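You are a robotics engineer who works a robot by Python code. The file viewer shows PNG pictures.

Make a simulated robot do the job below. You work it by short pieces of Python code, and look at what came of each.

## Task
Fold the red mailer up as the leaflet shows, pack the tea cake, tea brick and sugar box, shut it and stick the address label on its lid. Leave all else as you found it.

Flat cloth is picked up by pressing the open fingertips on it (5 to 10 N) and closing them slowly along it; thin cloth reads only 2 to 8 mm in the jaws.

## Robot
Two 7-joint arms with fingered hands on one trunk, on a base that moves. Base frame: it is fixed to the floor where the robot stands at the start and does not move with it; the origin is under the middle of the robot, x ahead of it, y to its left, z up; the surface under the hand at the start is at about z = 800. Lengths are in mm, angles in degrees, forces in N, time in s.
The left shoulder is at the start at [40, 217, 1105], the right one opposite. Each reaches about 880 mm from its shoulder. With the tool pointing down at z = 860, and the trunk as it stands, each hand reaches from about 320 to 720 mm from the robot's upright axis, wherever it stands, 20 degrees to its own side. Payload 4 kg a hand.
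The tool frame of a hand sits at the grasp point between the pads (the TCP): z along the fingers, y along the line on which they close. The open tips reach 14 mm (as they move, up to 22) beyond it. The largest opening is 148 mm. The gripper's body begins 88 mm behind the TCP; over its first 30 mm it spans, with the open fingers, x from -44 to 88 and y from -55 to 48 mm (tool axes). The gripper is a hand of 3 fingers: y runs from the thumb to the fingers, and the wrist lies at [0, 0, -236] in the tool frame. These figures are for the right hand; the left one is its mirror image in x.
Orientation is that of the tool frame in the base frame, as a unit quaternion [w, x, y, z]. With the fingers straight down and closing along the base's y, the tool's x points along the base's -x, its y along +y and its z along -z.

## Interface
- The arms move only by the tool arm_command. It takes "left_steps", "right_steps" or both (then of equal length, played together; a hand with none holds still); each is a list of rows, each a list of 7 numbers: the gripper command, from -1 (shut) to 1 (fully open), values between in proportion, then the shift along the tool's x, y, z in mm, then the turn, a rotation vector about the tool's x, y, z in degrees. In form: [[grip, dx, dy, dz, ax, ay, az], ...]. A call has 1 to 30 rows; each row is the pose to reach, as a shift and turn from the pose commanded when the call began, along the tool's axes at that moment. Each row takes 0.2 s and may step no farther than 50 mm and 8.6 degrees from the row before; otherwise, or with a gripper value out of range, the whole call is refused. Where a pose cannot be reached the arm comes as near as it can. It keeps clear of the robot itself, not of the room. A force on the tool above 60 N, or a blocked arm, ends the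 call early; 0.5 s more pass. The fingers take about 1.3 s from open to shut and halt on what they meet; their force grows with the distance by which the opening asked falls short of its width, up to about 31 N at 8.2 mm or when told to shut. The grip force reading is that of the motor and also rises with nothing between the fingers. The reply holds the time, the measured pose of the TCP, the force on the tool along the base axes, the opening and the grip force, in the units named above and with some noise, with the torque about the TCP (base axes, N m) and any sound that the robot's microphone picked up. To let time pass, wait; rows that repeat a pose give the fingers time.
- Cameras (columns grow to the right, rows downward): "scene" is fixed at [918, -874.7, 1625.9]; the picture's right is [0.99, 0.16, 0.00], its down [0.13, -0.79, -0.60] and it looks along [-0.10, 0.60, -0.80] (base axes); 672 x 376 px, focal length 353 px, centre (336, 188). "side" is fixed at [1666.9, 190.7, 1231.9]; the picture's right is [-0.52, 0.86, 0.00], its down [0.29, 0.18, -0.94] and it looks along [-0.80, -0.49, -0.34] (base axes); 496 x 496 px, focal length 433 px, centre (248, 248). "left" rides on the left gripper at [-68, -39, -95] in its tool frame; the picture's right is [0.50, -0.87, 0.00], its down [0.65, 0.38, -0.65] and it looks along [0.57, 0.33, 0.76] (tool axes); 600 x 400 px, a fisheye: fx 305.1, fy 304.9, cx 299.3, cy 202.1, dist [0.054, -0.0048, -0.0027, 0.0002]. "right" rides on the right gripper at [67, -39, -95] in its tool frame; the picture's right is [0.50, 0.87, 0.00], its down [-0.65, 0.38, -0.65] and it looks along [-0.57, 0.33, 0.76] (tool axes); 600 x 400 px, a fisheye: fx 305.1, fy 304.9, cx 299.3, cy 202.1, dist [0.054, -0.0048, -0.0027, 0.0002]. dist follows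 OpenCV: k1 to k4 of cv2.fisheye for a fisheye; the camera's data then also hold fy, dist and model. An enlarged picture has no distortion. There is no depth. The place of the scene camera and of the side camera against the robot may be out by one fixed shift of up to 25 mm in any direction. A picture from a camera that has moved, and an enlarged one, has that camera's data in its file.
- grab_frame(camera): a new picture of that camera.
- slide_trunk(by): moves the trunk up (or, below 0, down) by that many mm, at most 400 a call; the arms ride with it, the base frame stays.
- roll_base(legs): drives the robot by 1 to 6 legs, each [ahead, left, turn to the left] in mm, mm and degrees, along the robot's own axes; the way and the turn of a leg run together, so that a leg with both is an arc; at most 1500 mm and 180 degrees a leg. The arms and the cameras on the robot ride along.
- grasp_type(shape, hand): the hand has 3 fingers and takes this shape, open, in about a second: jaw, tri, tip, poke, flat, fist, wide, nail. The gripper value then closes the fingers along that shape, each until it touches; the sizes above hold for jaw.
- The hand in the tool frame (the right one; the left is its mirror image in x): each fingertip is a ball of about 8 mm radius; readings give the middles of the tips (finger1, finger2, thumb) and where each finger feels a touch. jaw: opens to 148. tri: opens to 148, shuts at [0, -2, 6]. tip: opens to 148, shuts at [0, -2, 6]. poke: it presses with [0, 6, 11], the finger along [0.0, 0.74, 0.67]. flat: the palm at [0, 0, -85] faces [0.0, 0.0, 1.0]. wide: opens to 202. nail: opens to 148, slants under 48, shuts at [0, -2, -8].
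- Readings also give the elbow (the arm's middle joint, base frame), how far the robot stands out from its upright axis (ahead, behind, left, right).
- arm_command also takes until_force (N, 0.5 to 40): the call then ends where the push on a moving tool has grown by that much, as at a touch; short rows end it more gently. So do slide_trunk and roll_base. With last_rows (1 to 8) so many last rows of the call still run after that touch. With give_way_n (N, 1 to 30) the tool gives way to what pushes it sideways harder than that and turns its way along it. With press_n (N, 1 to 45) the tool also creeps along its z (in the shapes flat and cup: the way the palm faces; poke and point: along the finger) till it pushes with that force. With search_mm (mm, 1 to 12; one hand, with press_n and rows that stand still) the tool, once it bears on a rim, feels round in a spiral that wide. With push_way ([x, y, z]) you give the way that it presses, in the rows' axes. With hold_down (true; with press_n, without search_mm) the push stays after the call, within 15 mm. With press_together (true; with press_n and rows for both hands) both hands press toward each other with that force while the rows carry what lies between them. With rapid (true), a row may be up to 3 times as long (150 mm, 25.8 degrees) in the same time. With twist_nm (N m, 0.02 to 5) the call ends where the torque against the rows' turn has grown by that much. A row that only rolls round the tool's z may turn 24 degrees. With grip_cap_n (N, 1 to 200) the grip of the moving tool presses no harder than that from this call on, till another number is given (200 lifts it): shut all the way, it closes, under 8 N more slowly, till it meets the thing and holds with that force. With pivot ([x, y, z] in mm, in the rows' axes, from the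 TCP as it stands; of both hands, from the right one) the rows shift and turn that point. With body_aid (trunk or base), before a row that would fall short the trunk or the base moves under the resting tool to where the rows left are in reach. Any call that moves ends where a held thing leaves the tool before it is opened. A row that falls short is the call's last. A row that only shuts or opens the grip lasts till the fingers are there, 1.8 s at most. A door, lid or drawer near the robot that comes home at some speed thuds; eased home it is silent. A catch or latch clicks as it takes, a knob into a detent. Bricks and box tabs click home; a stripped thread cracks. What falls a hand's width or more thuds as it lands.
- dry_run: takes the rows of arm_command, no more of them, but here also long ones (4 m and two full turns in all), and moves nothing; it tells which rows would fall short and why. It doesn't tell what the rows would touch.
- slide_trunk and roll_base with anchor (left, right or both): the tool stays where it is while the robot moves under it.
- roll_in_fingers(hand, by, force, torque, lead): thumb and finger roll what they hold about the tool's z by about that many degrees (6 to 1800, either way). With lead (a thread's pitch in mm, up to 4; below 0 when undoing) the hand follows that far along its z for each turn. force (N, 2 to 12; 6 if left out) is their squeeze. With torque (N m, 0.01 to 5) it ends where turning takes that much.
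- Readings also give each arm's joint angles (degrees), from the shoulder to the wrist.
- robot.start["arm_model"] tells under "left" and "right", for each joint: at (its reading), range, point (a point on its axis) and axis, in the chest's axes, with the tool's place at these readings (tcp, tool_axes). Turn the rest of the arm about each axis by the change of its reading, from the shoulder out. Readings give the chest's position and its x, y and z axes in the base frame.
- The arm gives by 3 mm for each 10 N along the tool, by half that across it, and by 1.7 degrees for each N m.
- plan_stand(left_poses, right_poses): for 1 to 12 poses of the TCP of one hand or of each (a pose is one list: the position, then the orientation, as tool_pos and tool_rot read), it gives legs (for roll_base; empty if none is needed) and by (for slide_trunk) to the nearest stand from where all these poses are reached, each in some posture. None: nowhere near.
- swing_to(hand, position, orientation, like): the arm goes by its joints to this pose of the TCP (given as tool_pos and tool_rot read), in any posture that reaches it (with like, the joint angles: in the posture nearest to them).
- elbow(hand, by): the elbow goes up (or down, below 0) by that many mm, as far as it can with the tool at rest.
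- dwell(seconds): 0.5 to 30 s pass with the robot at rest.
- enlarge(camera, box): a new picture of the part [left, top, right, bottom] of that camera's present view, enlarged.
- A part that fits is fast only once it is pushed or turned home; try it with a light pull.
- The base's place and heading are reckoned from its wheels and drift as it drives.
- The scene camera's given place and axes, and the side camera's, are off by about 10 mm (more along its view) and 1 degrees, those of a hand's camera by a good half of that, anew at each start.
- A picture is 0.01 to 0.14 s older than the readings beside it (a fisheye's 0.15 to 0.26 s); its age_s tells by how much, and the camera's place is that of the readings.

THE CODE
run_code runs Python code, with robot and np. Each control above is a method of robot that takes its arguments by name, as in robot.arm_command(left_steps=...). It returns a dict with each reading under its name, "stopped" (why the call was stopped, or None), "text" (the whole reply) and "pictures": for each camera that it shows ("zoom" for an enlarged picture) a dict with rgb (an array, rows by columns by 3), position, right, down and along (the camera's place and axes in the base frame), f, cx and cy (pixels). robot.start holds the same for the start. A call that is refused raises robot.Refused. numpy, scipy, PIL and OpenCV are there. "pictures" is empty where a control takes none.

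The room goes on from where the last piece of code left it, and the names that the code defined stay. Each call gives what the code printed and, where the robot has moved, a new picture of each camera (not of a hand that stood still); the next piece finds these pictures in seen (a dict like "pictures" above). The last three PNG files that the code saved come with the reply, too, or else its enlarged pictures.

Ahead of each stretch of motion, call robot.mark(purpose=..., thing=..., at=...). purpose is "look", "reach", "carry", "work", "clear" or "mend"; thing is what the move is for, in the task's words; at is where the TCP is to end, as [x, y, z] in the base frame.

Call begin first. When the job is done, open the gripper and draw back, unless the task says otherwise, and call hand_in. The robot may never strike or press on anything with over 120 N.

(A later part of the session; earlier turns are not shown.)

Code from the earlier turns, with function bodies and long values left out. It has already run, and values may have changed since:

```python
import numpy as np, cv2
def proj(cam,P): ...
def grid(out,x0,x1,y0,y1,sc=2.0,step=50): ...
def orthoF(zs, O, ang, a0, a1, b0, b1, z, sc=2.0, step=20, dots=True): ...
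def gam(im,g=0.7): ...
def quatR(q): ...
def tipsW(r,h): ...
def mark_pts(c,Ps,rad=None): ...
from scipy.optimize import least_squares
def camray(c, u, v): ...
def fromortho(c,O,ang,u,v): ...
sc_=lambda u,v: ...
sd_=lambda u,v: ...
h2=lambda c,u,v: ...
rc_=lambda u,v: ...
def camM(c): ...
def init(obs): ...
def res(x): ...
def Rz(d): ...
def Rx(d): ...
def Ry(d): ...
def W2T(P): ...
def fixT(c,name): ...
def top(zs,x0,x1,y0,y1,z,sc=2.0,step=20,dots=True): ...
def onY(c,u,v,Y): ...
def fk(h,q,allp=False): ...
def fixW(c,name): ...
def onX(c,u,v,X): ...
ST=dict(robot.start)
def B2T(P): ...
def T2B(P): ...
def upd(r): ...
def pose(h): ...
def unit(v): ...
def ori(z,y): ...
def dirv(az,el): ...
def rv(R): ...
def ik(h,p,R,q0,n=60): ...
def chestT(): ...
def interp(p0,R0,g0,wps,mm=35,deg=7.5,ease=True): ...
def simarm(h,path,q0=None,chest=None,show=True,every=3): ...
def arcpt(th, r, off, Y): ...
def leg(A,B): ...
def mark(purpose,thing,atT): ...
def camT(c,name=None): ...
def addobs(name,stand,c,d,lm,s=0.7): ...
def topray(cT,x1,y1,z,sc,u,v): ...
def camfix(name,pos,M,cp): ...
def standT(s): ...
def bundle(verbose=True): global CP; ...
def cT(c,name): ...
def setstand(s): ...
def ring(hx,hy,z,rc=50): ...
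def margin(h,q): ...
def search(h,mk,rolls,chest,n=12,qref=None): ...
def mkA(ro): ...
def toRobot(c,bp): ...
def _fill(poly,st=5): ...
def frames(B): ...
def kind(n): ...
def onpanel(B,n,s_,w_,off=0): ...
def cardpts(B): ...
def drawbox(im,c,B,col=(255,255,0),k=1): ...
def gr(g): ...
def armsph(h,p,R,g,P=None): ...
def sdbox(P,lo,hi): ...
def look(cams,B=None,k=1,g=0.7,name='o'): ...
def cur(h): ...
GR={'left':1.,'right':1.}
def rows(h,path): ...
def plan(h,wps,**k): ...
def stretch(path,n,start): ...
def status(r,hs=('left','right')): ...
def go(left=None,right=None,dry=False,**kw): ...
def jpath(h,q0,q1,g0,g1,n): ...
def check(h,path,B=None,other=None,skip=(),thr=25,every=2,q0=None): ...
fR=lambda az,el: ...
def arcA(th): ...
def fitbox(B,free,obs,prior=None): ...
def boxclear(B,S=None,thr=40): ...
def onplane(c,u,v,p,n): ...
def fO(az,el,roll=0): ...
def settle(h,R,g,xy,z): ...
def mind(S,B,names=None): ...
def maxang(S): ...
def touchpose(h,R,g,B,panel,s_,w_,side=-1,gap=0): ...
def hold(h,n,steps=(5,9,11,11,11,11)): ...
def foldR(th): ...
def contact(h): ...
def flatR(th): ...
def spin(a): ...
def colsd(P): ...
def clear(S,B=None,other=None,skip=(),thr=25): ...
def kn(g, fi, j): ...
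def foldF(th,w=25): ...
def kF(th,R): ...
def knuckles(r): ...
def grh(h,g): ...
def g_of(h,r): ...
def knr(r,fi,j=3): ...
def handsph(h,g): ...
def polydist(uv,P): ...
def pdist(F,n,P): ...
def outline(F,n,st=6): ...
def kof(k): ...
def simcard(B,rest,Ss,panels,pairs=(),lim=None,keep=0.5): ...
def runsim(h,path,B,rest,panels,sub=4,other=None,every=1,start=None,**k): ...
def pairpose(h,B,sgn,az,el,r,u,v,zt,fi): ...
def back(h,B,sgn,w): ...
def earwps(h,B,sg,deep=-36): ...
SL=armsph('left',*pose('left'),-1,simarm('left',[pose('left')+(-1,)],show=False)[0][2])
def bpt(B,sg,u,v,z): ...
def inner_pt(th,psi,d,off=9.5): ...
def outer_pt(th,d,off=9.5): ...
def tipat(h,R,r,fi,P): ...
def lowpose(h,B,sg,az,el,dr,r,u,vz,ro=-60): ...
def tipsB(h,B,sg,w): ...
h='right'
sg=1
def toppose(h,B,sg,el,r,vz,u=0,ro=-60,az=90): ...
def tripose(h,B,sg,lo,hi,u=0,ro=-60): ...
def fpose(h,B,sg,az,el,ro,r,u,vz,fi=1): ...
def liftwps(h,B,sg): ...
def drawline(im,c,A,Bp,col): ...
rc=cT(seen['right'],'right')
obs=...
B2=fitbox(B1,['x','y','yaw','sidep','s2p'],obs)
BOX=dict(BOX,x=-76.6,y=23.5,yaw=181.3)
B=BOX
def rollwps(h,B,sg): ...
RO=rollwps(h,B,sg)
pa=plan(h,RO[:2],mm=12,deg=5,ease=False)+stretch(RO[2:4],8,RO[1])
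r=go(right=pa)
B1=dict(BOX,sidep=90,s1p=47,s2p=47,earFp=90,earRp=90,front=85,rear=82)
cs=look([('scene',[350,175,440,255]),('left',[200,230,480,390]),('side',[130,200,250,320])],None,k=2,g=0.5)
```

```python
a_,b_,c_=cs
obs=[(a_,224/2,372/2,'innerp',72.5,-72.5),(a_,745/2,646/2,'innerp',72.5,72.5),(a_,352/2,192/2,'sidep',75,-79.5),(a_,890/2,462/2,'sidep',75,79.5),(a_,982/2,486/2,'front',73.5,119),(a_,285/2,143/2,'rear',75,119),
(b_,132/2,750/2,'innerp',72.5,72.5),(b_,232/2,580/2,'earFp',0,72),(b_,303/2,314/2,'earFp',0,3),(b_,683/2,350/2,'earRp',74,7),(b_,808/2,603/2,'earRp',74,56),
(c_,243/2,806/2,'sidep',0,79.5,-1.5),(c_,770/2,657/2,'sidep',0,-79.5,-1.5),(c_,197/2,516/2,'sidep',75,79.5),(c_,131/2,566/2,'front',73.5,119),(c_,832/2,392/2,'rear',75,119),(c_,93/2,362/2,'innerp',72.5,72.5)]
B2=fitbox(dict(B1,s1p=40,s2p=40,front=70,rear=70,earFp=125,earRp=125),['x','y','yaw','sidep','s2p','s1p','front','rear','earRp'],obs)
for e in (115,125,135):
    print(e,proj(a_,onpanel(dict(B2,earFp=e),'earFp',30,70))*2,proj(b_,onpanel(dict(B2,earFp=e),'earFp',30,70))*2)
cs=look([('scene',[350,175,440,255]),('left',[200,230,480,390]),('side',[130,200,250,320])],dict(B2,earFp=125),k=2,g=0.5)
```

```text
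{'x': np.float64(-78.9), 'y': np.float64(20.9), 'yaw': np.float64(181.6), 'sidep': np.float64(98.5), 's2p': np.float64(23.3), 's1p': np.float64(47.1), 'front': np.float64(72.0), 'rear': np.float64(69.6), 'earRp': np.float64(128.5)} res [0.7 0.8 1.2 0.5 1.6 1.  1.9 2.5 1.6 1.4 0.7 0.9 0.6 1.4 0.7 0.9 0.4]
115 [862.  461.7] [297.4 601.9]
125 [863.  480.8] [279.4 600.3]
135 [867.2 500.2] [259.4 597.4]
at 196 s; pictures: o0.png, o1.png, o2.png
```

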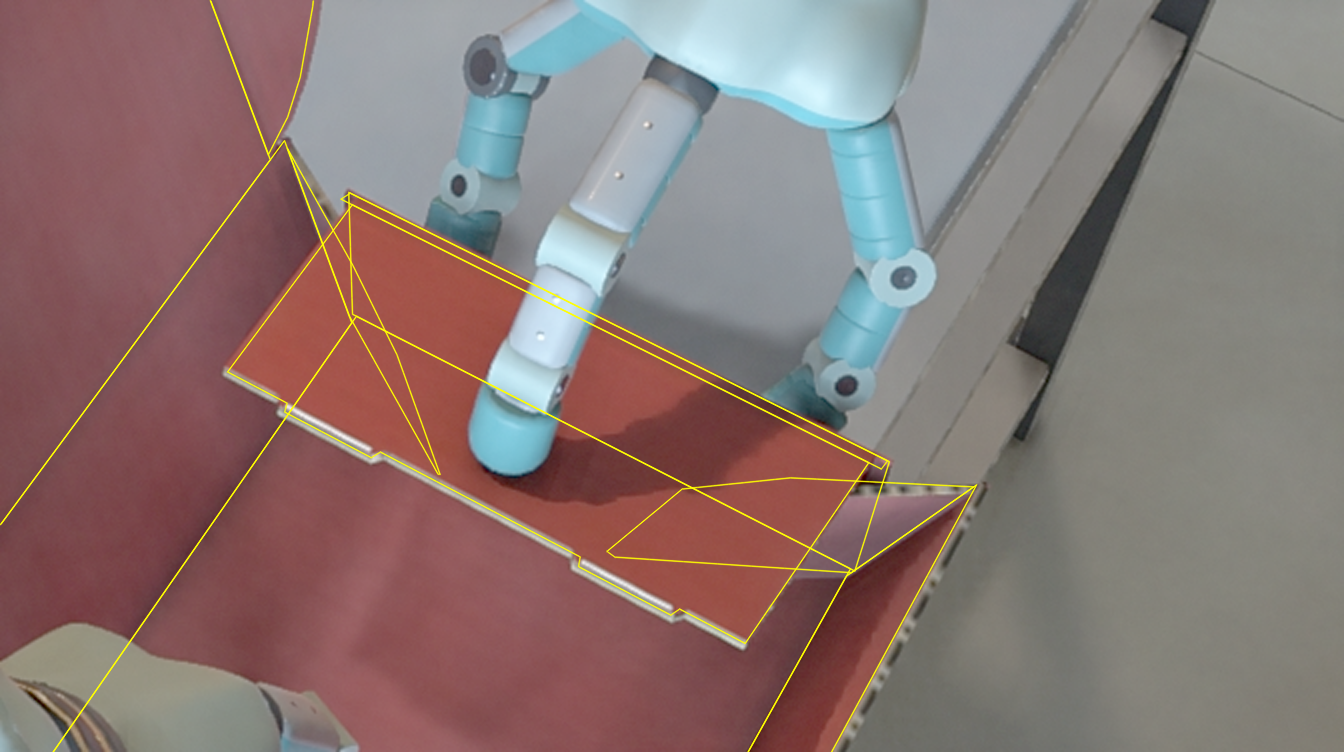

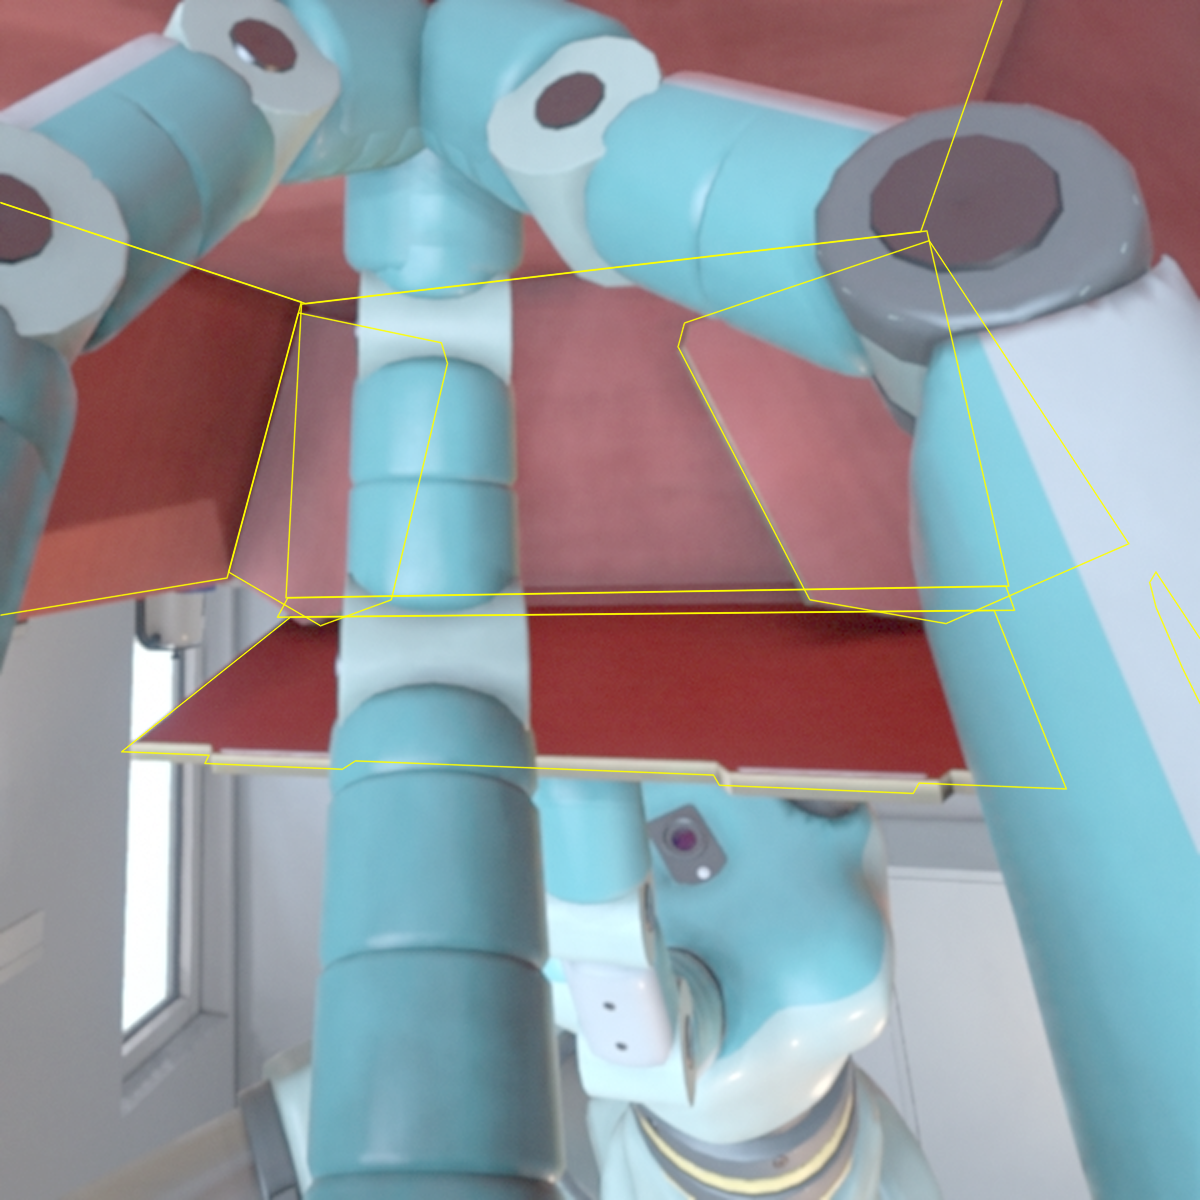

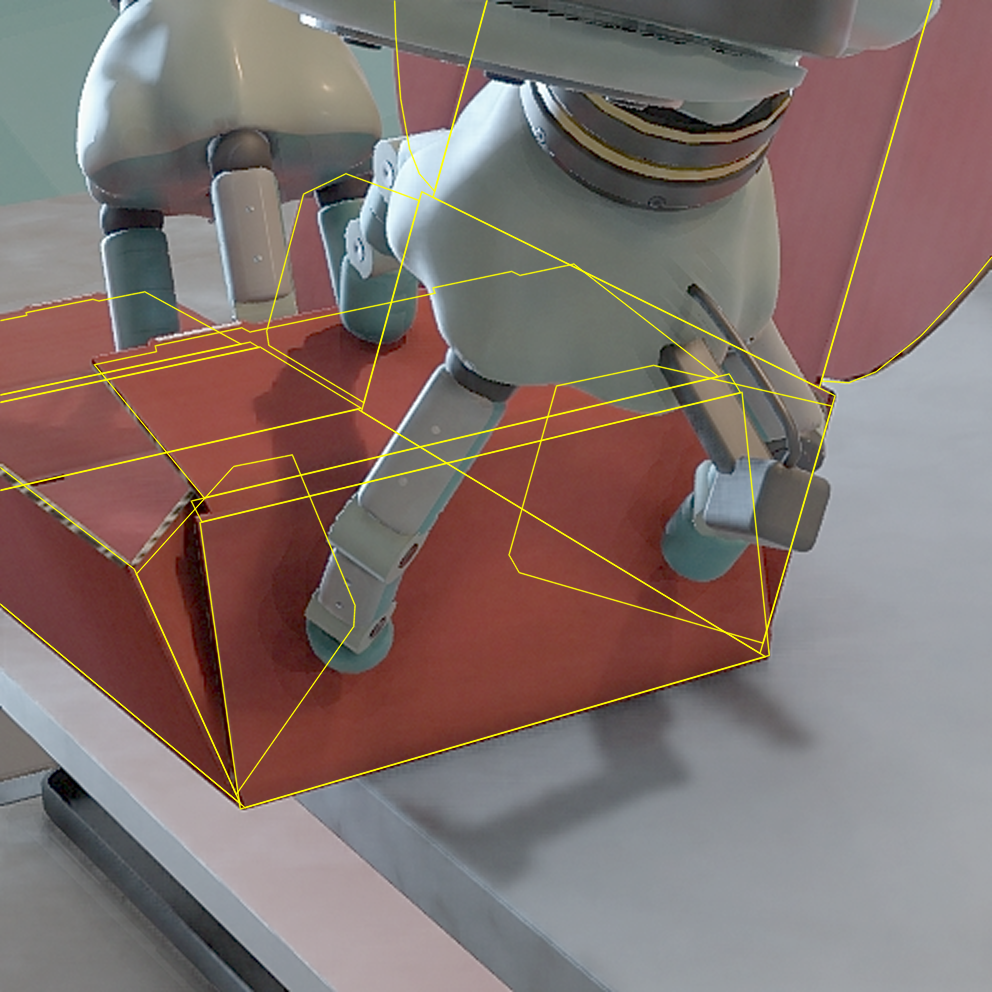

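```python
BOX=dict(BOX,x=-78,y=21,yaw=181.4);B=BOX
def uvz(B,sg,t):
    o,ex,ey,ez=frames(B)['base'];return np.array([-(t-o)@ex,sg*((t-o)@ey)-121.7,(t-o)[2]])
def cornerpose(h,B,sg,N,th,psi,d,gapF=0):
    """near low tip at N=(u,v,z); far low tip on the outer wall (angle th); top tip on the inner panel"""
    T=inner_pt(th,psi,d)
    def mk(x): return fpose(h,B,sg,x[0],x[1],x[2],x[3],N[0],(N[1],N[2]),fi=0)
    def f(x):
        p,R,g_=mk(x);F=uvz(B,sg,p+R@knr(x[3],2));Tp=uvz(B,sg,p+R@knr(x[3],1));t=np.radians(th)
        return [F[1]*np.sin(t)-F[2]*np.cos(t)-9.5-gapF,F[2]-N[2],Tp[1]-T[0],Tp[2]-T[1]]
    s=least_squares(f,[85,-40,-60,55]);return mk(s.x),s.x
print(tipsB(h,B,sg,pose(h)+(GR[h],)))
Z1=tripose(h,B,sg,outer_pt(85,44),inner_pt(85,55,57),u=-4)
Z2=tripose(h,B,sg,outer_pt(85,44),inner_pt(85,55,57),u=-40)
Z3,x3=cornerpose(h,B,sg,(-105,6,45),85,55,57)
Z4,x4=cornerpose(h,B,sg,(-104,-7,45),85,57,57)
Z5,x5=cornerpose(h,B,sg,(-88,-7,45),86,66,56)
for w_ in(Z1,Z2,Z3,Z4,Z5): print(w_[0],tipsB(h,B,sg,w_),round(grh(h,w_[2])))
print(x3,x4,x5)
Bz=[dict(B,sidep=85,s1p=30,s2p=25,front=76,rear=70,earFp=95,earRp=100)]*4+[dict(B,sidep=86,s1p=36,s2p=30,front=90,rear=70,earFp=88,earRp=108)]
o=check(h,[Z1,Z2,Z3,Z4,Z5],Bz,SL,every=1)
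for psi,d,zl in[(80,54,45),(95,52,44),(110,50,43)]:
    w_,x_=cornerpose(h,B,sg,(-88,-7,zl),89,psi,d);print(psi,x_,tipsB(h,B,sg,w_),clear(armsph(h,*w_),dict(B,sidep=89,s1p=psi/2,s2p=psi/2,front=90,rear=90,earFp=90,earRp=90)))
```

```text
(-46 5 43) (1 -61 91) (48 5 43)
[ -79.  -103.6  874.8] (-58 13 43) (-4 -34 125) (50 13 43) 63
[-114.9 -104.5  874.8] (-94 13 43) (-40 -34 125) (14 13 43) 63
[-127.  -102.5  876. ] (-105 6 45) (-50 -34 125) (-0 13 45) 61
[-128.   -97.6  875.3] (-104 -7 45) (-46 -35 123) (-5 13 45) 58
[-113.3  -94.   873.3] (-88 -7 45) (-31 -43 115) (8 13 45) 56
[ 85.9 -28.6 -60.   60.6] [ 78.3 -26.6 -60.   58.5] [ 78.4 -33.6 -60.   56.3]
0 [ -79. -104.  875.] [ 58.  49. -80.  91. -64.  55.  24.] elb [-288. -470. 1069.]  sidep/tipT:0 innerp/tip2:0 earFp/tip1:9 earRp/tipT:14 stripp/th:22 front/tip1:24
1 [-115. -105.  875.] [ 56.  53. -80.  99. -65.  50.  29.] elb [-309. -488. 1071.]  sidep/tipT:0 innerp/tip2:0 front/tip1:7 earFp/tip1:7 earRp/tipT:19 stripp/th:22
2 [-127. -102.  876.] [ 53.  55. -80. 105. -66.  42.  34.] elb [-325. -499. 1070.]  sidep/tipT:0 innerp/tip2:0 earFp/tip1:8 front/tip1:8 stripp/th:20 earRp/tipT:24
3 [-128.  -98.  875.] [ 50.  57. -81. 110. -67.  30.  44.] elb [-339. -507. 1067.]  innerp/tip2:-1 sidep/tipT:0 front/tip1:5 earFp/tip1:5 stripp/th:21
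4 [-113.  -94.  873.] [ 61.  55. -90. 110. -79.  30.  60.] elb [-309. -498. 1092.]  sidep/tipT:0 front/tip1:0 innerp/tip2:0 earFp/tip1:1 stripp/f1:16
80 [ 79.1 -46.  -60.   52.6] (-88 -7 45) (-32 -54 100) (1 10 45) sidep/tipT:0 innerp/tip2:0 front/tip1:0 earFp/tip1:1 earRp/tipT:4 stripp/f1:14
95 [ 78.  -54.9 -60.   48.1] (-88 -7 44) (-35 -56 85) (-7 10 44) sidep/tipT:0 innerp/tip2:0 front/tip1:0 earFp/tip1:1 earRp/tipT:7 stripp/f1:14
110 [ 76.6 -63.6 -60.   42.9] (-88 -7 43) (-38 -54 72) (-16 10 43) innerp/tip2:0 sidep/tipT:0 front/tip1:1 earFp/tip1:1 earRp/tipT:14 stripp/f1:14
at 196 s; pictures: none, as the robot has not moved
```

```python
pa=plan(h,[Z1,Z2,Z3,Z4,Z5],mm=12,deg=6)
print(len(pa))
mark('mend','red mailer: front wall upright',Z5[0])
r=go(right=pa)
status(r,['left']);print(ST['right_fingertips']);print(tipsB(h,B,sg,pose(h)+(GR[h],)))
B1=Bz[-1]
cs=look([('scene',[340,165,445,260]),('left',[200,230,480,390]),('side',[120,200,250,330])],B1,k=2,g=0.5)
```

```text
12
t=199.4 stopped: None [] {'right_touch': [[53.8, 36.9, 14.4], [-48.5, 33.3, 14.7], None]}
  right p [-113.5  -93.7  874.6] z [ 15.  82. -55.] F [ 1.4 -1.5 -0.1] M [0.02, -0.01, 0.05] w 98.3 gf 0.0 q [ 60.  55. -88. 111. -80.  31.  61.] elb [-308. -500. 1087.]
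t=199.4 stopped: None [] {'right_touch': [[53.8, 36.9, 14.4], [-48.5, 33.3, 14.7], None]}
  left p [-65.   64.6 817.7] z [-12. -50. -86.] F [ 1.9  3.3 22.3] M [-0.02, -0.02, 0.03] w 0.0 gf 30.6 q [  60.   32.  -76.   87. -113.   81.   34.] elb [-230.  385. 1051.]
[[53.0, 30.7, 6.3], [-49.0, 27.8, 5.8], [0.5, -56.8, 5.6]]
(-88 -8 46) (-31 -43 117) (7 12 46)
at 200 s; pictures: scene, right, side, o0.png, o1.png, o2.png
```

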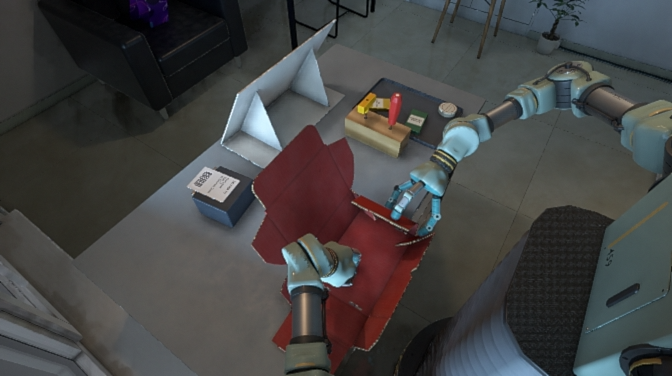

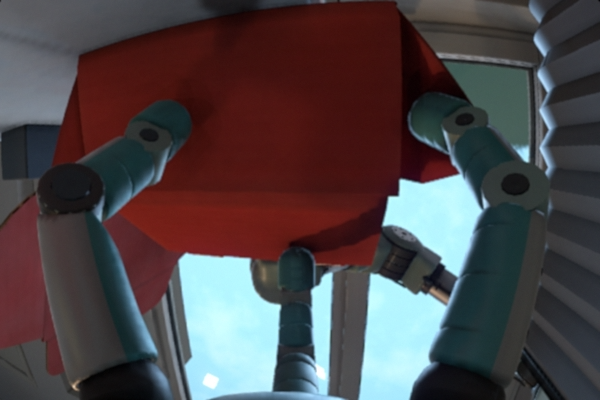

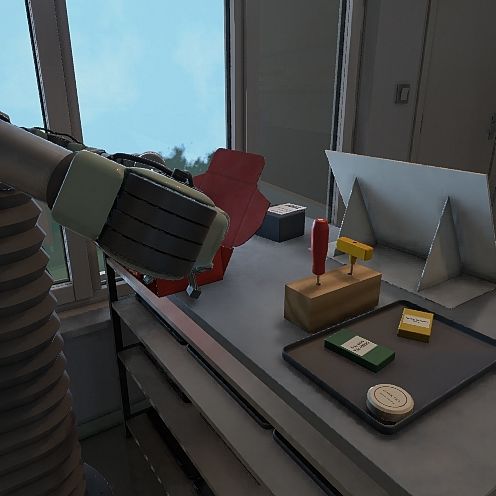

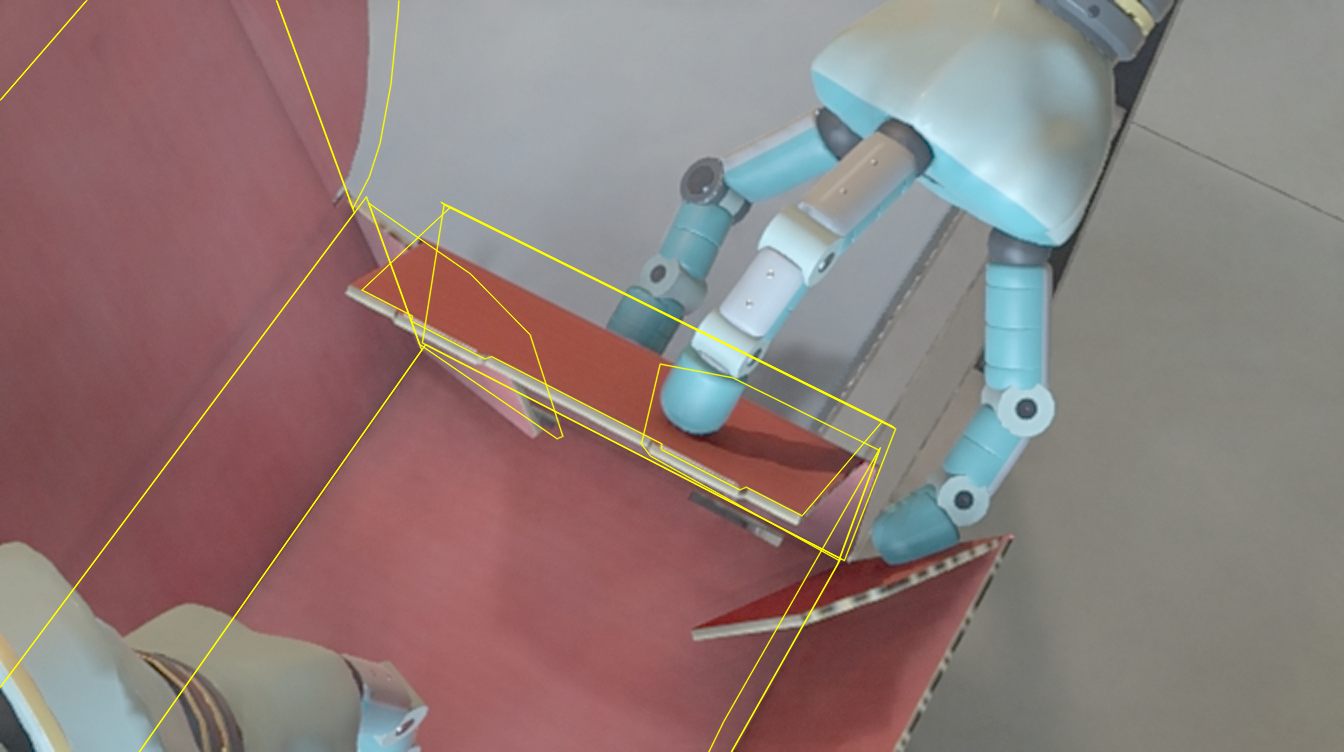

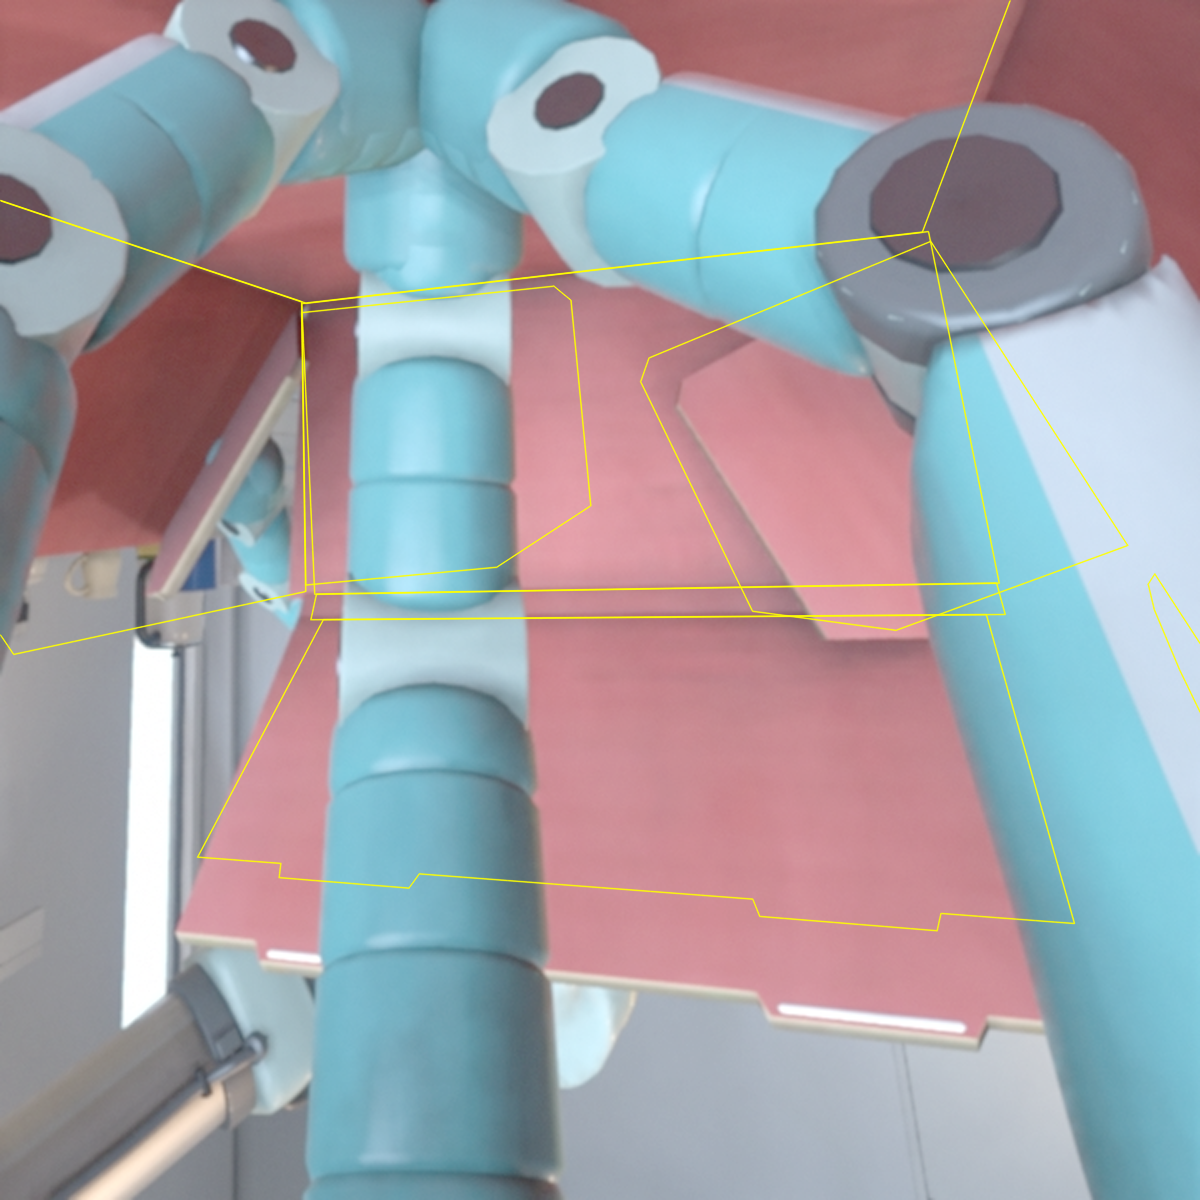

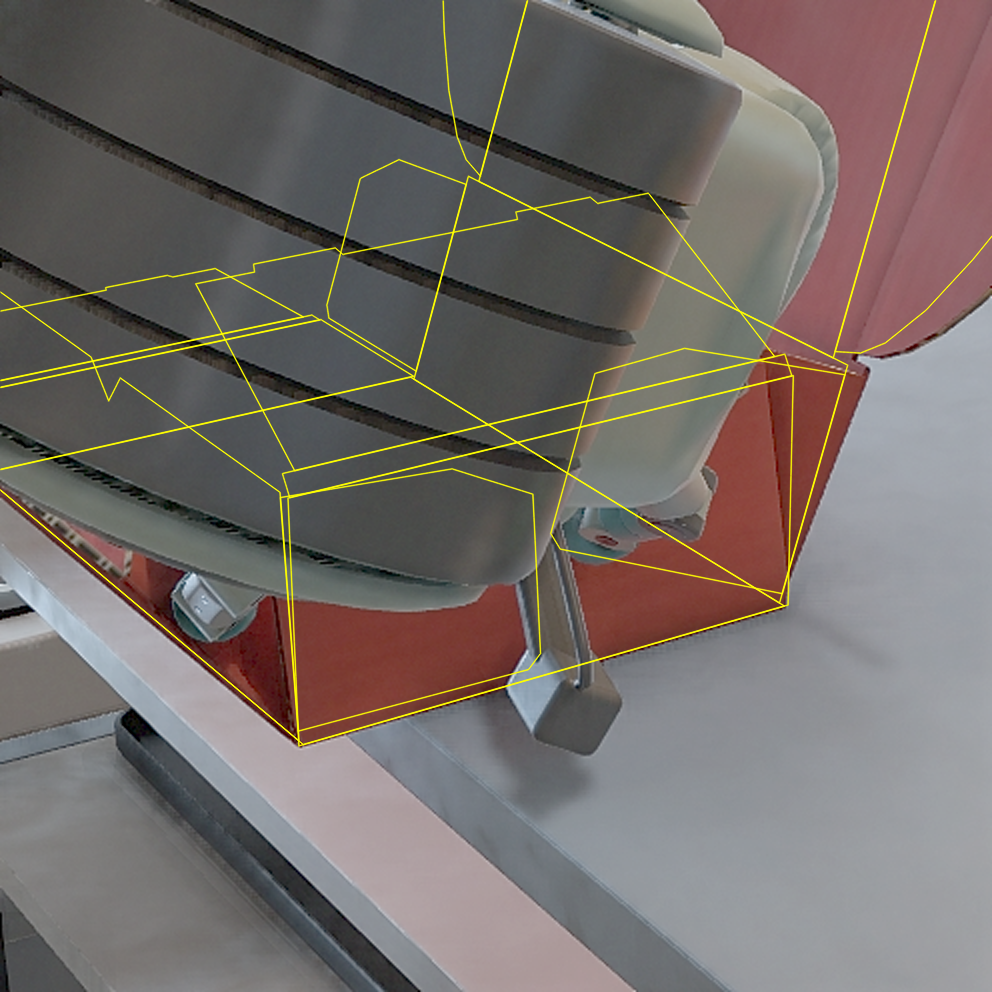

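```python
a_,b_,c_=cs;rc=cT(seen['right'],'right')
obs=[(a_,347/2,291/2,'innerp',72.5,-72.5),(a_,800/2,524/2,'innerp',72.5,72.5),(a_,1010/2,537/2,'front',73.5,119),(a_,344/2,188/2,'rear',75,119),(a_,694/2,634/2,'earFp',74,56),(a_,536/2,435/2,'earRp',73,4),
(b_,178/2,938/2,'innerp',72.5,72.5),(b_,303/2,314/2,'earFp',0,3),(b_,679/2,405/2,'earRp',74,7),(b_,825/2,638/2,'earRp',74,56),
(c_,299/2,745/2,'sidep',0,79.5,-1.5),(c_,790/2,604/2,'sidep',0,-79.5,-1.5),(c_,868/2,368/2,'rear',75,119),(c_,128/2,572/2,'front',73.5,119),
(rc,398,2,'sidep',0,79.5,-1.5),(rc,80,56,'sidep',0,-79.5,-1.5),(rc,398,194,'sidep',75,79.5,-1.5),(rc,373,264,'innerp',72.5,72.5,-1.5),(rc,168,250,'innerp',72.5,-72.5,-1.5)]
B2=fitbox(dict(B1,sidep=95,s1p=28,s2p=20,front=52,rear=65,earFp=135,earRp=110),['x','y','yaw','sidep','s2p','s1p','front','rear','earRp','earFp'],obs)
```

```text
{'x': np.float64(-74.1), 'y': np.float64(24.5), 'yaw': np.float64(179.5), 'sidep': np.float64(98.3), 's2p': np.float64(73.9), 's1p': np.float64(-28.4), 'front': np.float64(59.6), 'rear': np.float64(62.9), 'earRp': np.float64(112.2), 'earFp': np.float64(148.3)} res [ 2.4  4.7 10.2  1.1 19.1  0.9  0.8  4.8  1.7  0.6  3.   0.6  1.2  6.5  4.1  1.5  0.9  2.2  1.5]
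at 200 s; pictures: none, as the robot has not moved
```

```python
B2=fitbox(dict(B1,sidep=95,s1p=28,s2p=20,front=52,rear=65,earFp=130,earRp=110),['sidep','s2p','front','rear','earRp'],[o_ for o_ in obs if o_[3]!='earFp'])
print(proj(a_,onpanel(B2,'front',73.5,119))*2,proj(c_,onpanel(B2,'front',73.5,119))*2)
cs=look([('scene',[330,170,450,376]),('left',None),('right',None)],B2,k=2,g=0.5)
```

```text
{'sidep': np.float64(96.7), 's2p': np.float64(18.2), 'front': np.float64(53.7), 'rear': np.float64(62.7), 'earRp': np.float64(114.2)} res [0.3 1.9 2.4 1.3 0.7 1.7 1.6 0.4 0.5 0.3 1.1 1.9 1.6 1.  2.5 1.  1.7]
[1001.8  536.9] [128.1 579.5]
at 200 s; pictures: o0.png, o1.png, o2.png
```

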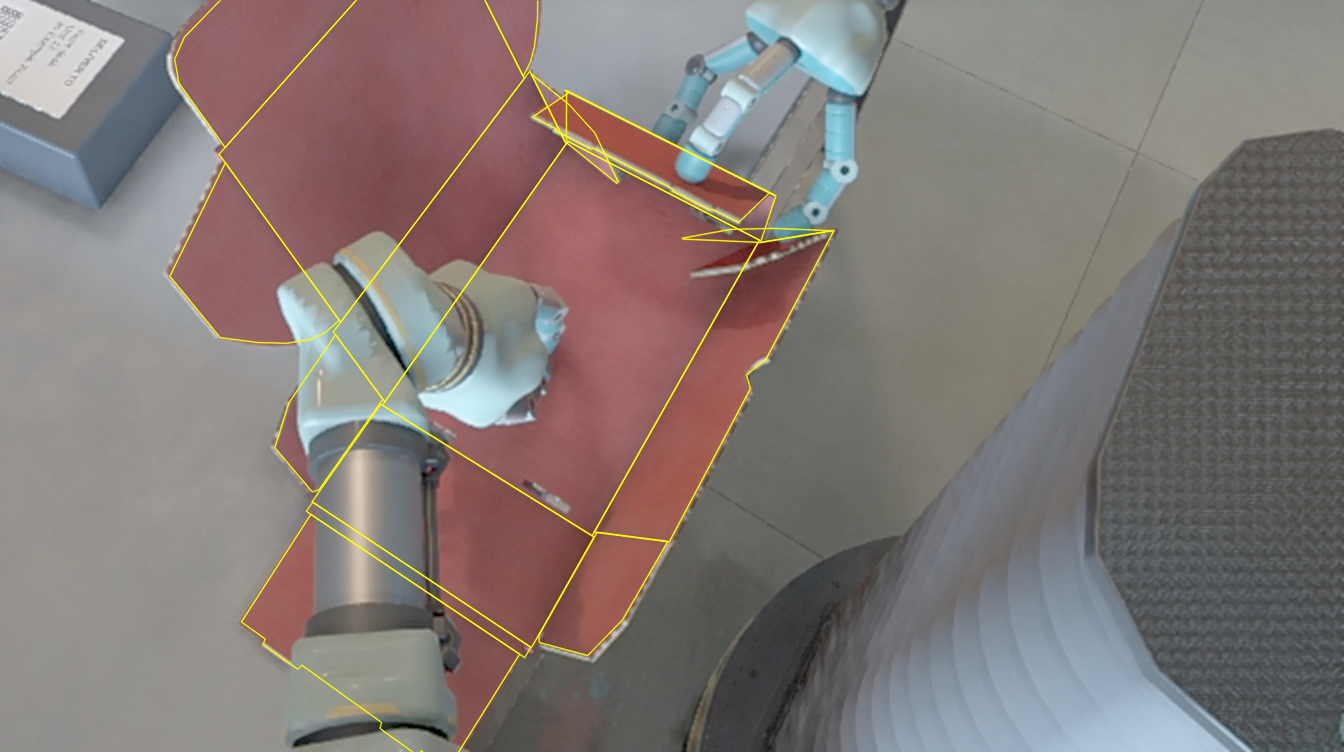

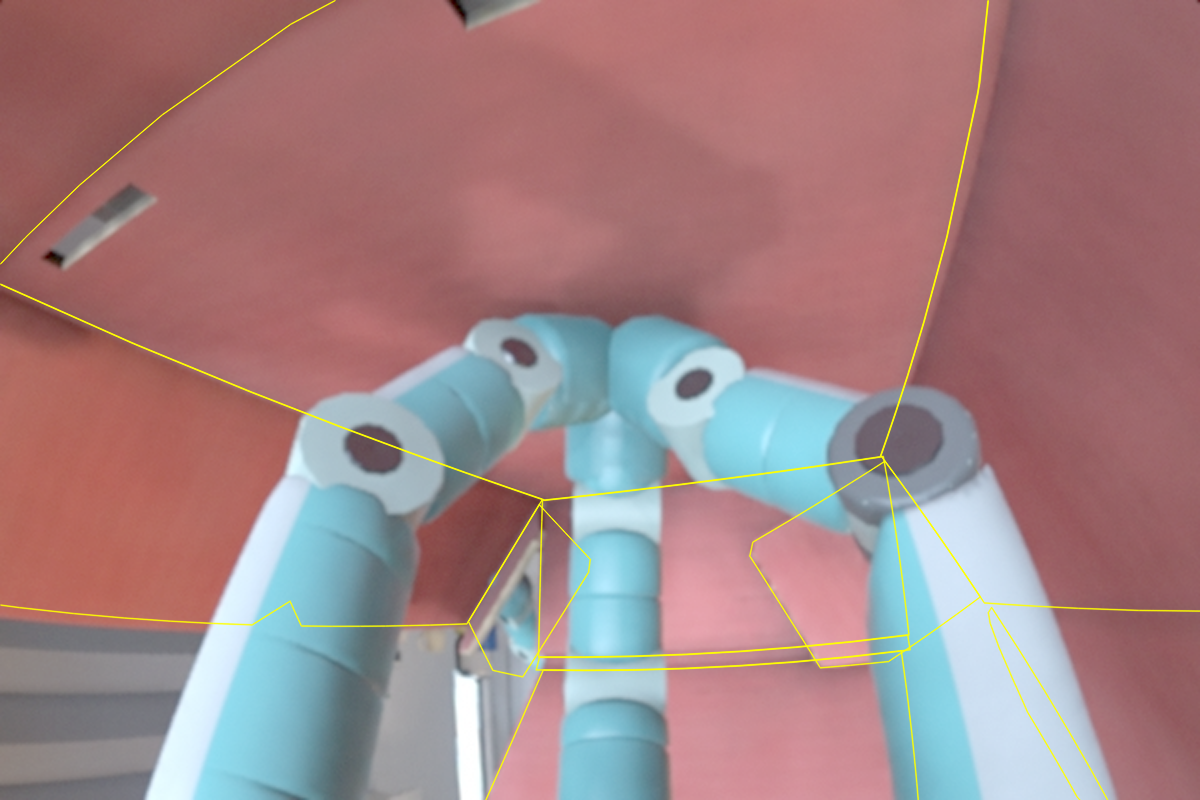

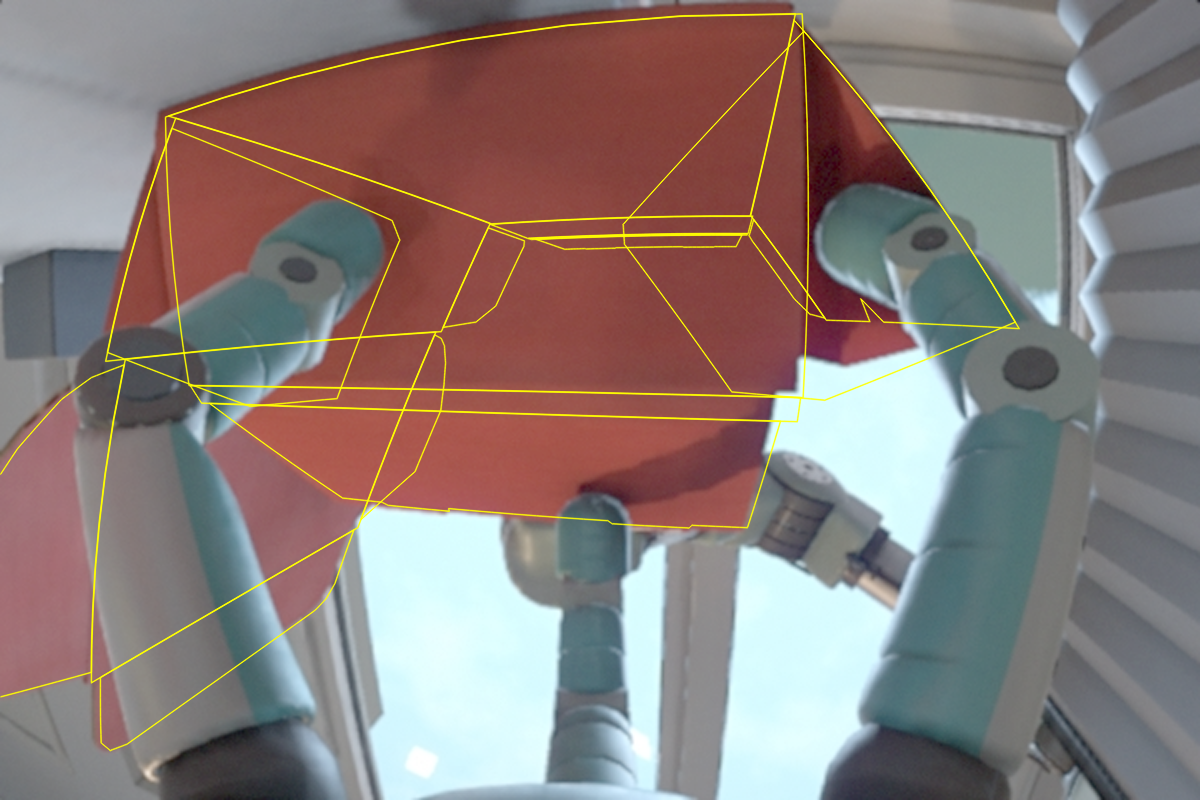

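```python
BOX=dict(BOX,x=-77.5,y=21.5,yaw=181.2);B=BOX
def ntpose(h,B,sg,N,T,az,x0=(-25,-60,58)):
    """near low tip (finger 0) at N, top tip (finger 1) at T, both (u,v,z)"""
    def mk(x): return fpose(h,B,sg,az,x[0],x[1],x[2],N[0],(N[1],N[2]),fi=0)
    def f(x): p,R,g_=mk(x);return uvz(B,sg,p+R@knr(x[2],1))-np.array(T)
    s=least_squares(f,x0);return mk(s.x),np.append(s.x,np.abs(s.fun).max())
def T_(u,th,psi,d): return (u,)+tuple(inner_pt(th,psi,d))
spec=[((-97,20,50),T_(-42,86,30,57),82),
      ((-126,14,54),T_(-58,78,24,57),74),
      ((-133,-14,57),T_(-62,78,24,57),62),
      ((-87.7,-16,57),T_(-22,80,26,57),62),
      ((-87.7,-16,55),T_(-20,90,35,57),66),
      ((-87.7,-16,52),T_(-20,90,58,56),70),
      ((-87.7,-16,50),T_(-20,90,78,55),72),
      ((-87.7,-16,48),T_(-20,90,105,52),72)]
Zs=[];Bz=[]
for (N,T,az),(th,psi,fr) in zip(spec,[(86,30,62),(78,24,65),(78,24,65),(80,26,90),(90,35,90),(90,58,90),(90,78,90),(90,105,90)]):
    w_,x_=ntpose(h,B,sg,N,T,az);Zs.append(w_);print(x_,tipsB(h,B,sg,w_))
    Bz.append(dict(B,sidep=th,s1p=psi/2,s2p=psi/2,front=fr,rear=68 if psi<100 else 90,earFp=88,earRp=95))
np.set_printoptions(precision=0)
o=check(h,Zs,Bz,SL,every=1)
```

```text
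[-24.7 -62.4  62.2   0. ] (-97 20 50) (-42 -12 137) (10 33 54)
[-13.2 -52.9  62.3   0. ] (-126 14 54) (-58 13 138) (-24 46 41)
[ -6.7 -47.2  64.    0. ] (-133 -14 57) (-62 13 138) (-39 39 33)
[ -8.  -50.1  61.5   0. ] (-88 -16 57) (-22 6 138) (4 36 39)
[-25.5 -56.6  60.2   0. ] (-88 -16 55) (-20 -27 134) (6 29 49)
[-37.5 -57.5  57.4   0. ] (-88 -16 52) (-20 -46 119) (5 20 49)
[-49.2 -56.3  54.1   0. ] (-88 -16 50) (-20 -56 101) (-0 17 46)
[-66.2 -52.3  48.5   0. ] (-88 -16 48) (-20 -58 75) (-12 20 43)
0 [-118. -120.  884.] [ 48.  58. -75. 104. -60.  41.  27.] elb [-344. -509. 1064.]  innerp/tip2:1 earFp/tip1:13 front/tip1:14 sidep/tip1:15 stripp/tip1:25
1 [-145. -132.  880.] [ 28.  61. -62. 108. -40.  34.  17.] elb [-405. -521. 1033.]  innerp/tip2:0 earFp/tip1:17 front/tip1:17
2 [-155. -120.  878.] [ 10.  57. -49. 114. -27.  20.  11.] elb [-455. -510.  993.]  innerp/tip2:1 front/tip1:16 earFp/tip1:19 sidep/tipT:22
3 [-113. -115.  880.] [ 21.  55. -55. 109. -30.  20.  15.] elb [-416. -501.  996.]  front/tip1:0 innerp/tip2:1 earFp/f1:6 sidep/f1:11 stripp/f1:17
4 [-111. -101.  883.] [  68.   58. -107.  116.  -37.    1.   41.] elb [-315. -511. 1117.]  front/tip1:0 innerp/tip2:0 sidep/f1:6 earFp/f1:6 stripp/f1:12
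5 [-111.  -92.  878.] [  94.   47. -135.  118.  -29.   -5.   47.] elb [-248. -468. 1202.]  innerp/tip2:0 front/tip1:0 earFp/f1:5 sidep/f1:5 stripp/f1:11 earRp/tipT:23
6 [-112.  -86.  872.] [ 105.   35. -147.  118.    3.   -8.   28.] elb [-208. -410. 1261.]  front/tip1:0 innerp/tip2:0 earFp/f1:6 sidep/f1:6 stripp/f1:10 earRp/tipT:21
7 [-116.  -85.  862.] [ 110.   24. -147.  117.   71.  -19.  -17.] elb [-184. -346. 1296.]  front/tip1:0 innerp/tip2:0 earFp/tip1:7 sidep/f1:8 stripp/f1:11 earRp/tipT:23
at 200 s; pictures: none, as the robot has not moved
```

```python
spec=[((-97,20,50),T_(-42,86,30,57),82),
      ((-126,14,54),T_(-58,78,24,57),76),
      ((-133,-12,57),T_(-62,78,24,57),68),
      ((-87.7,-13,57),T_(-24,80,26,57),70),
      ((-87.7,-12,55),T_(-24,90,35,57),76),
      ((-87.7,-11,52),T_(-24,90,58,56),78),
      ((-87.7,-10,50),T_(-24,90,78,55),78),
      ((-87.7,-9,48),T_(-26,90,105,52),77)]
Zs=[]
for (N,T,az) in spec:
    w_,x_=ntpose(h,B,sg,N,T,az);Zs.append(w_);print(x_,tipsB(h,B,sg,w_))
pa=plan(h,Zs,mm=14,deg=6);idx=np.clip(np.round(np.linspace(0,len(Zs)-1,len(pa))).astype(int),0,7)
o=check(h,pa,None,SL,every=1,thr=30)
for w_,b in zip(Zs,Bz): print(clear(armsph(h,*w_),b,thr=15))
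```

```text
[-25. -62.  62.   0.] (-97 20 50) (-42 -12 137) (10 33 54)
[-12. -52.  62.   0.] (-126 14 54) (-58 13 138) (-23 43 40)
[ -2. -47.  64.   0.] (-133 -12 57) (-62 13 138) (-34 29 32)
[ -3. -51.  60.   0.] (-88 -13 57) (-24 6 138) (9 23 40)
[-21. -55.  59.   0.] (-88 -12 55) (-24 -27 134) (10 16 47)
[-35. -56.  57.   0.] (-88 -11 52) (-24 -46 119) (8 13 46)
[-49. -56.  54.   0.] (-88 -10 50) (-24 -56 101) (3 15 45)
[-66. -54.  48.   0.] (-88 -9 48) (-26 -58 75) (-9 18 44)
0 [-114. -103.  878.] [ 56.  56. -84. 109. -73.  34.  49.] elb [-322. -504. 1082.]  
1 [-117. -116.  883.] [ 51.  58. -77. 106. -63.  39.  34.] elb [-339. -509. 1071.]  
2 [-121. -123.  884.] [ 45.  58. -73. 104. -56.  41.  25.] elb [-353. -511. 1059.]  table/cam:29
3 [-130. -127.  883.] [ 39.  59. -68. 105. -50.  39.  21.] elb [-371. -515. 1048.]  table/cam:28
4 [-140. -130.  881.] [ 32.  60. -64. 105. -43.  39.  16.] elb [-390. -517. 1036.]  
5 [-146. -130.  880.] [ 26.  59. -59. 105. -37.  38.  12.] elb [-407. -516. 1023.]  
6 [-151. -123.  878.] [ 19.  57. -55. 106. -32.  35.   8.] elb [-424. -510. 1005.]  table/tipT:29
7 [-153. -117.  877.] [ 13.  55. -50. 106. -27.  34.   4.] elb [-441. -501.  985.]  table/th:24
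8 [-143. -115.  878.] [ 16.  54. -51. 105. -28.  35.   5.] elb [-431. -497.  985.]  table/th:26
9 [-124. -114.  879.] [ 19.  52. -53. 101. -30.  37.   5.] elb [-415. -491.  983.]  table/th:28
10 [-111. -112.  880.] [ 22.  51. -54.  99. -31.  38.   5.] elb [-404. -487.  983.]  table/cam:16
11 [-111. -109.  881.] [ 28.  53. -59. 101. -35.  35.  11.] elb [-389. -494. 1002.]  table/cam:14
12 [-110. -105.  882.] [ 35.  55. -66. 103. -40.  32.  19.] elb [-370. -501. 1024.]  table/cam:17
13 [-110. -100.  882.] [ 44.  56. -75. 105. -46.  29.  28.] elb [-350. -504. 1048.]  table/cam:23
14 [-110.  -97.  882.] [ 54.  57. -85. 108. -53.  26.  39.] elb [-330. -505. 1074.]  
15 [-110.  -94.  880.] [ 64.  56. -96. 110. -61.  23.  52.] elb [-307. -501. 1103.]  
16 [-111.  -91.  877.] [  75.   54. -107.  111.  -70.   21.   65.] elb [-284. -492. 1133.]  
17 [-111.  -89.  875.] [  85.   50. -119.  113.  -80.   18.   82.] elb [-260. -478. 1169.]  
18 [-112.  -88.  872.] [  93.   45. -127.  114.  -91.   17.   99.] elb [-238. -457. 1201.]  
19 [-113.  -87.  870.] [  97.   41. -131.  115. -101.   21.  112.] elb [-223. -439. 1221.]  
20 [-114.  -87.  867.] [  99.   38. -132.  116. -107.   27.  119.] elb [-212. -421. 1233.]  
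21 [-116.  -87.  864.] [ 101.   34. -132.  116. -109.   32.  123.] elb [-200. -401. 1244.]  
22 [-117.  -87.  863.] [ 101.   32. -133.  116. -109.   34.  124.] elb [-196. -392. 1249.]  
innerp/tip2:1 earFp/tip1:13 front/tip1:14 sidep/tip1:15
innerp/tip2:0
innerp/tip2:1 sidep/tipT:13
innerp/tip2:0 front/tip1:0 earFp/f1:4 sidep/tipT:6 table/cam:15
front/tip1:0 innerp/tip2:0 sidep/f1:3 earFp/f1:3 stripp/f1:11
innerp/tip2:0 front/tip1:0 sidep/f1:2 earFp/f1:2 stripp/f1:11 earRp/tipT:15
innerp/tip2:0 front/tip1:0 earFp/f1:2 sidep/f1:2 stripp/f1:9
innerp/tip2:0 front/tip1:0 earFp/tip1:2 sidep/tip1:3 stripp/f1:9
at 200 s; pictures: none, as the robot has not moved
```

```python
pa=plan(h,Zs[:4],mm=13,deg=6)
mark('mend','red mailer: front wall upright',Zs[3][0])
r=go(right=pa)
print(ST['right_fingertips']);print(tipsB(h,B,sg,pose(h)+(GR[h],)))
B1=dict(Bz[3],earFp=85,earRp=85)
cs=look([('scene',[340,165,445,260]),('left',[200,230,480,390]),('right',None)],B1,k=2,g=0.5)
```

```text
t=202.6 stopped: None [] {'right_touch': [[50.8, 27.4, 8.4], None, [-0.6, -58.0, 11.6]]}
  right p [-112. -113.  881.] z [32. 95. -4.] F [-1. -2. -0.] M [-0.02, 0.08, 0.03] w 107.8 gf 0.1 q [ 21.  51. -52. 100. -32.  38.   6.] elb [-406. -489.  980.]
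[[55.7, 33.4, 4.3], [-53.2, 31.4, 6.4], [0.3, -60.8, 5.2]]
(-89 -12 58) (-25 7 139) (8 24 41)
at 203 s; pictures: scene, right, side, o0.png, o1.png, o2.png
```

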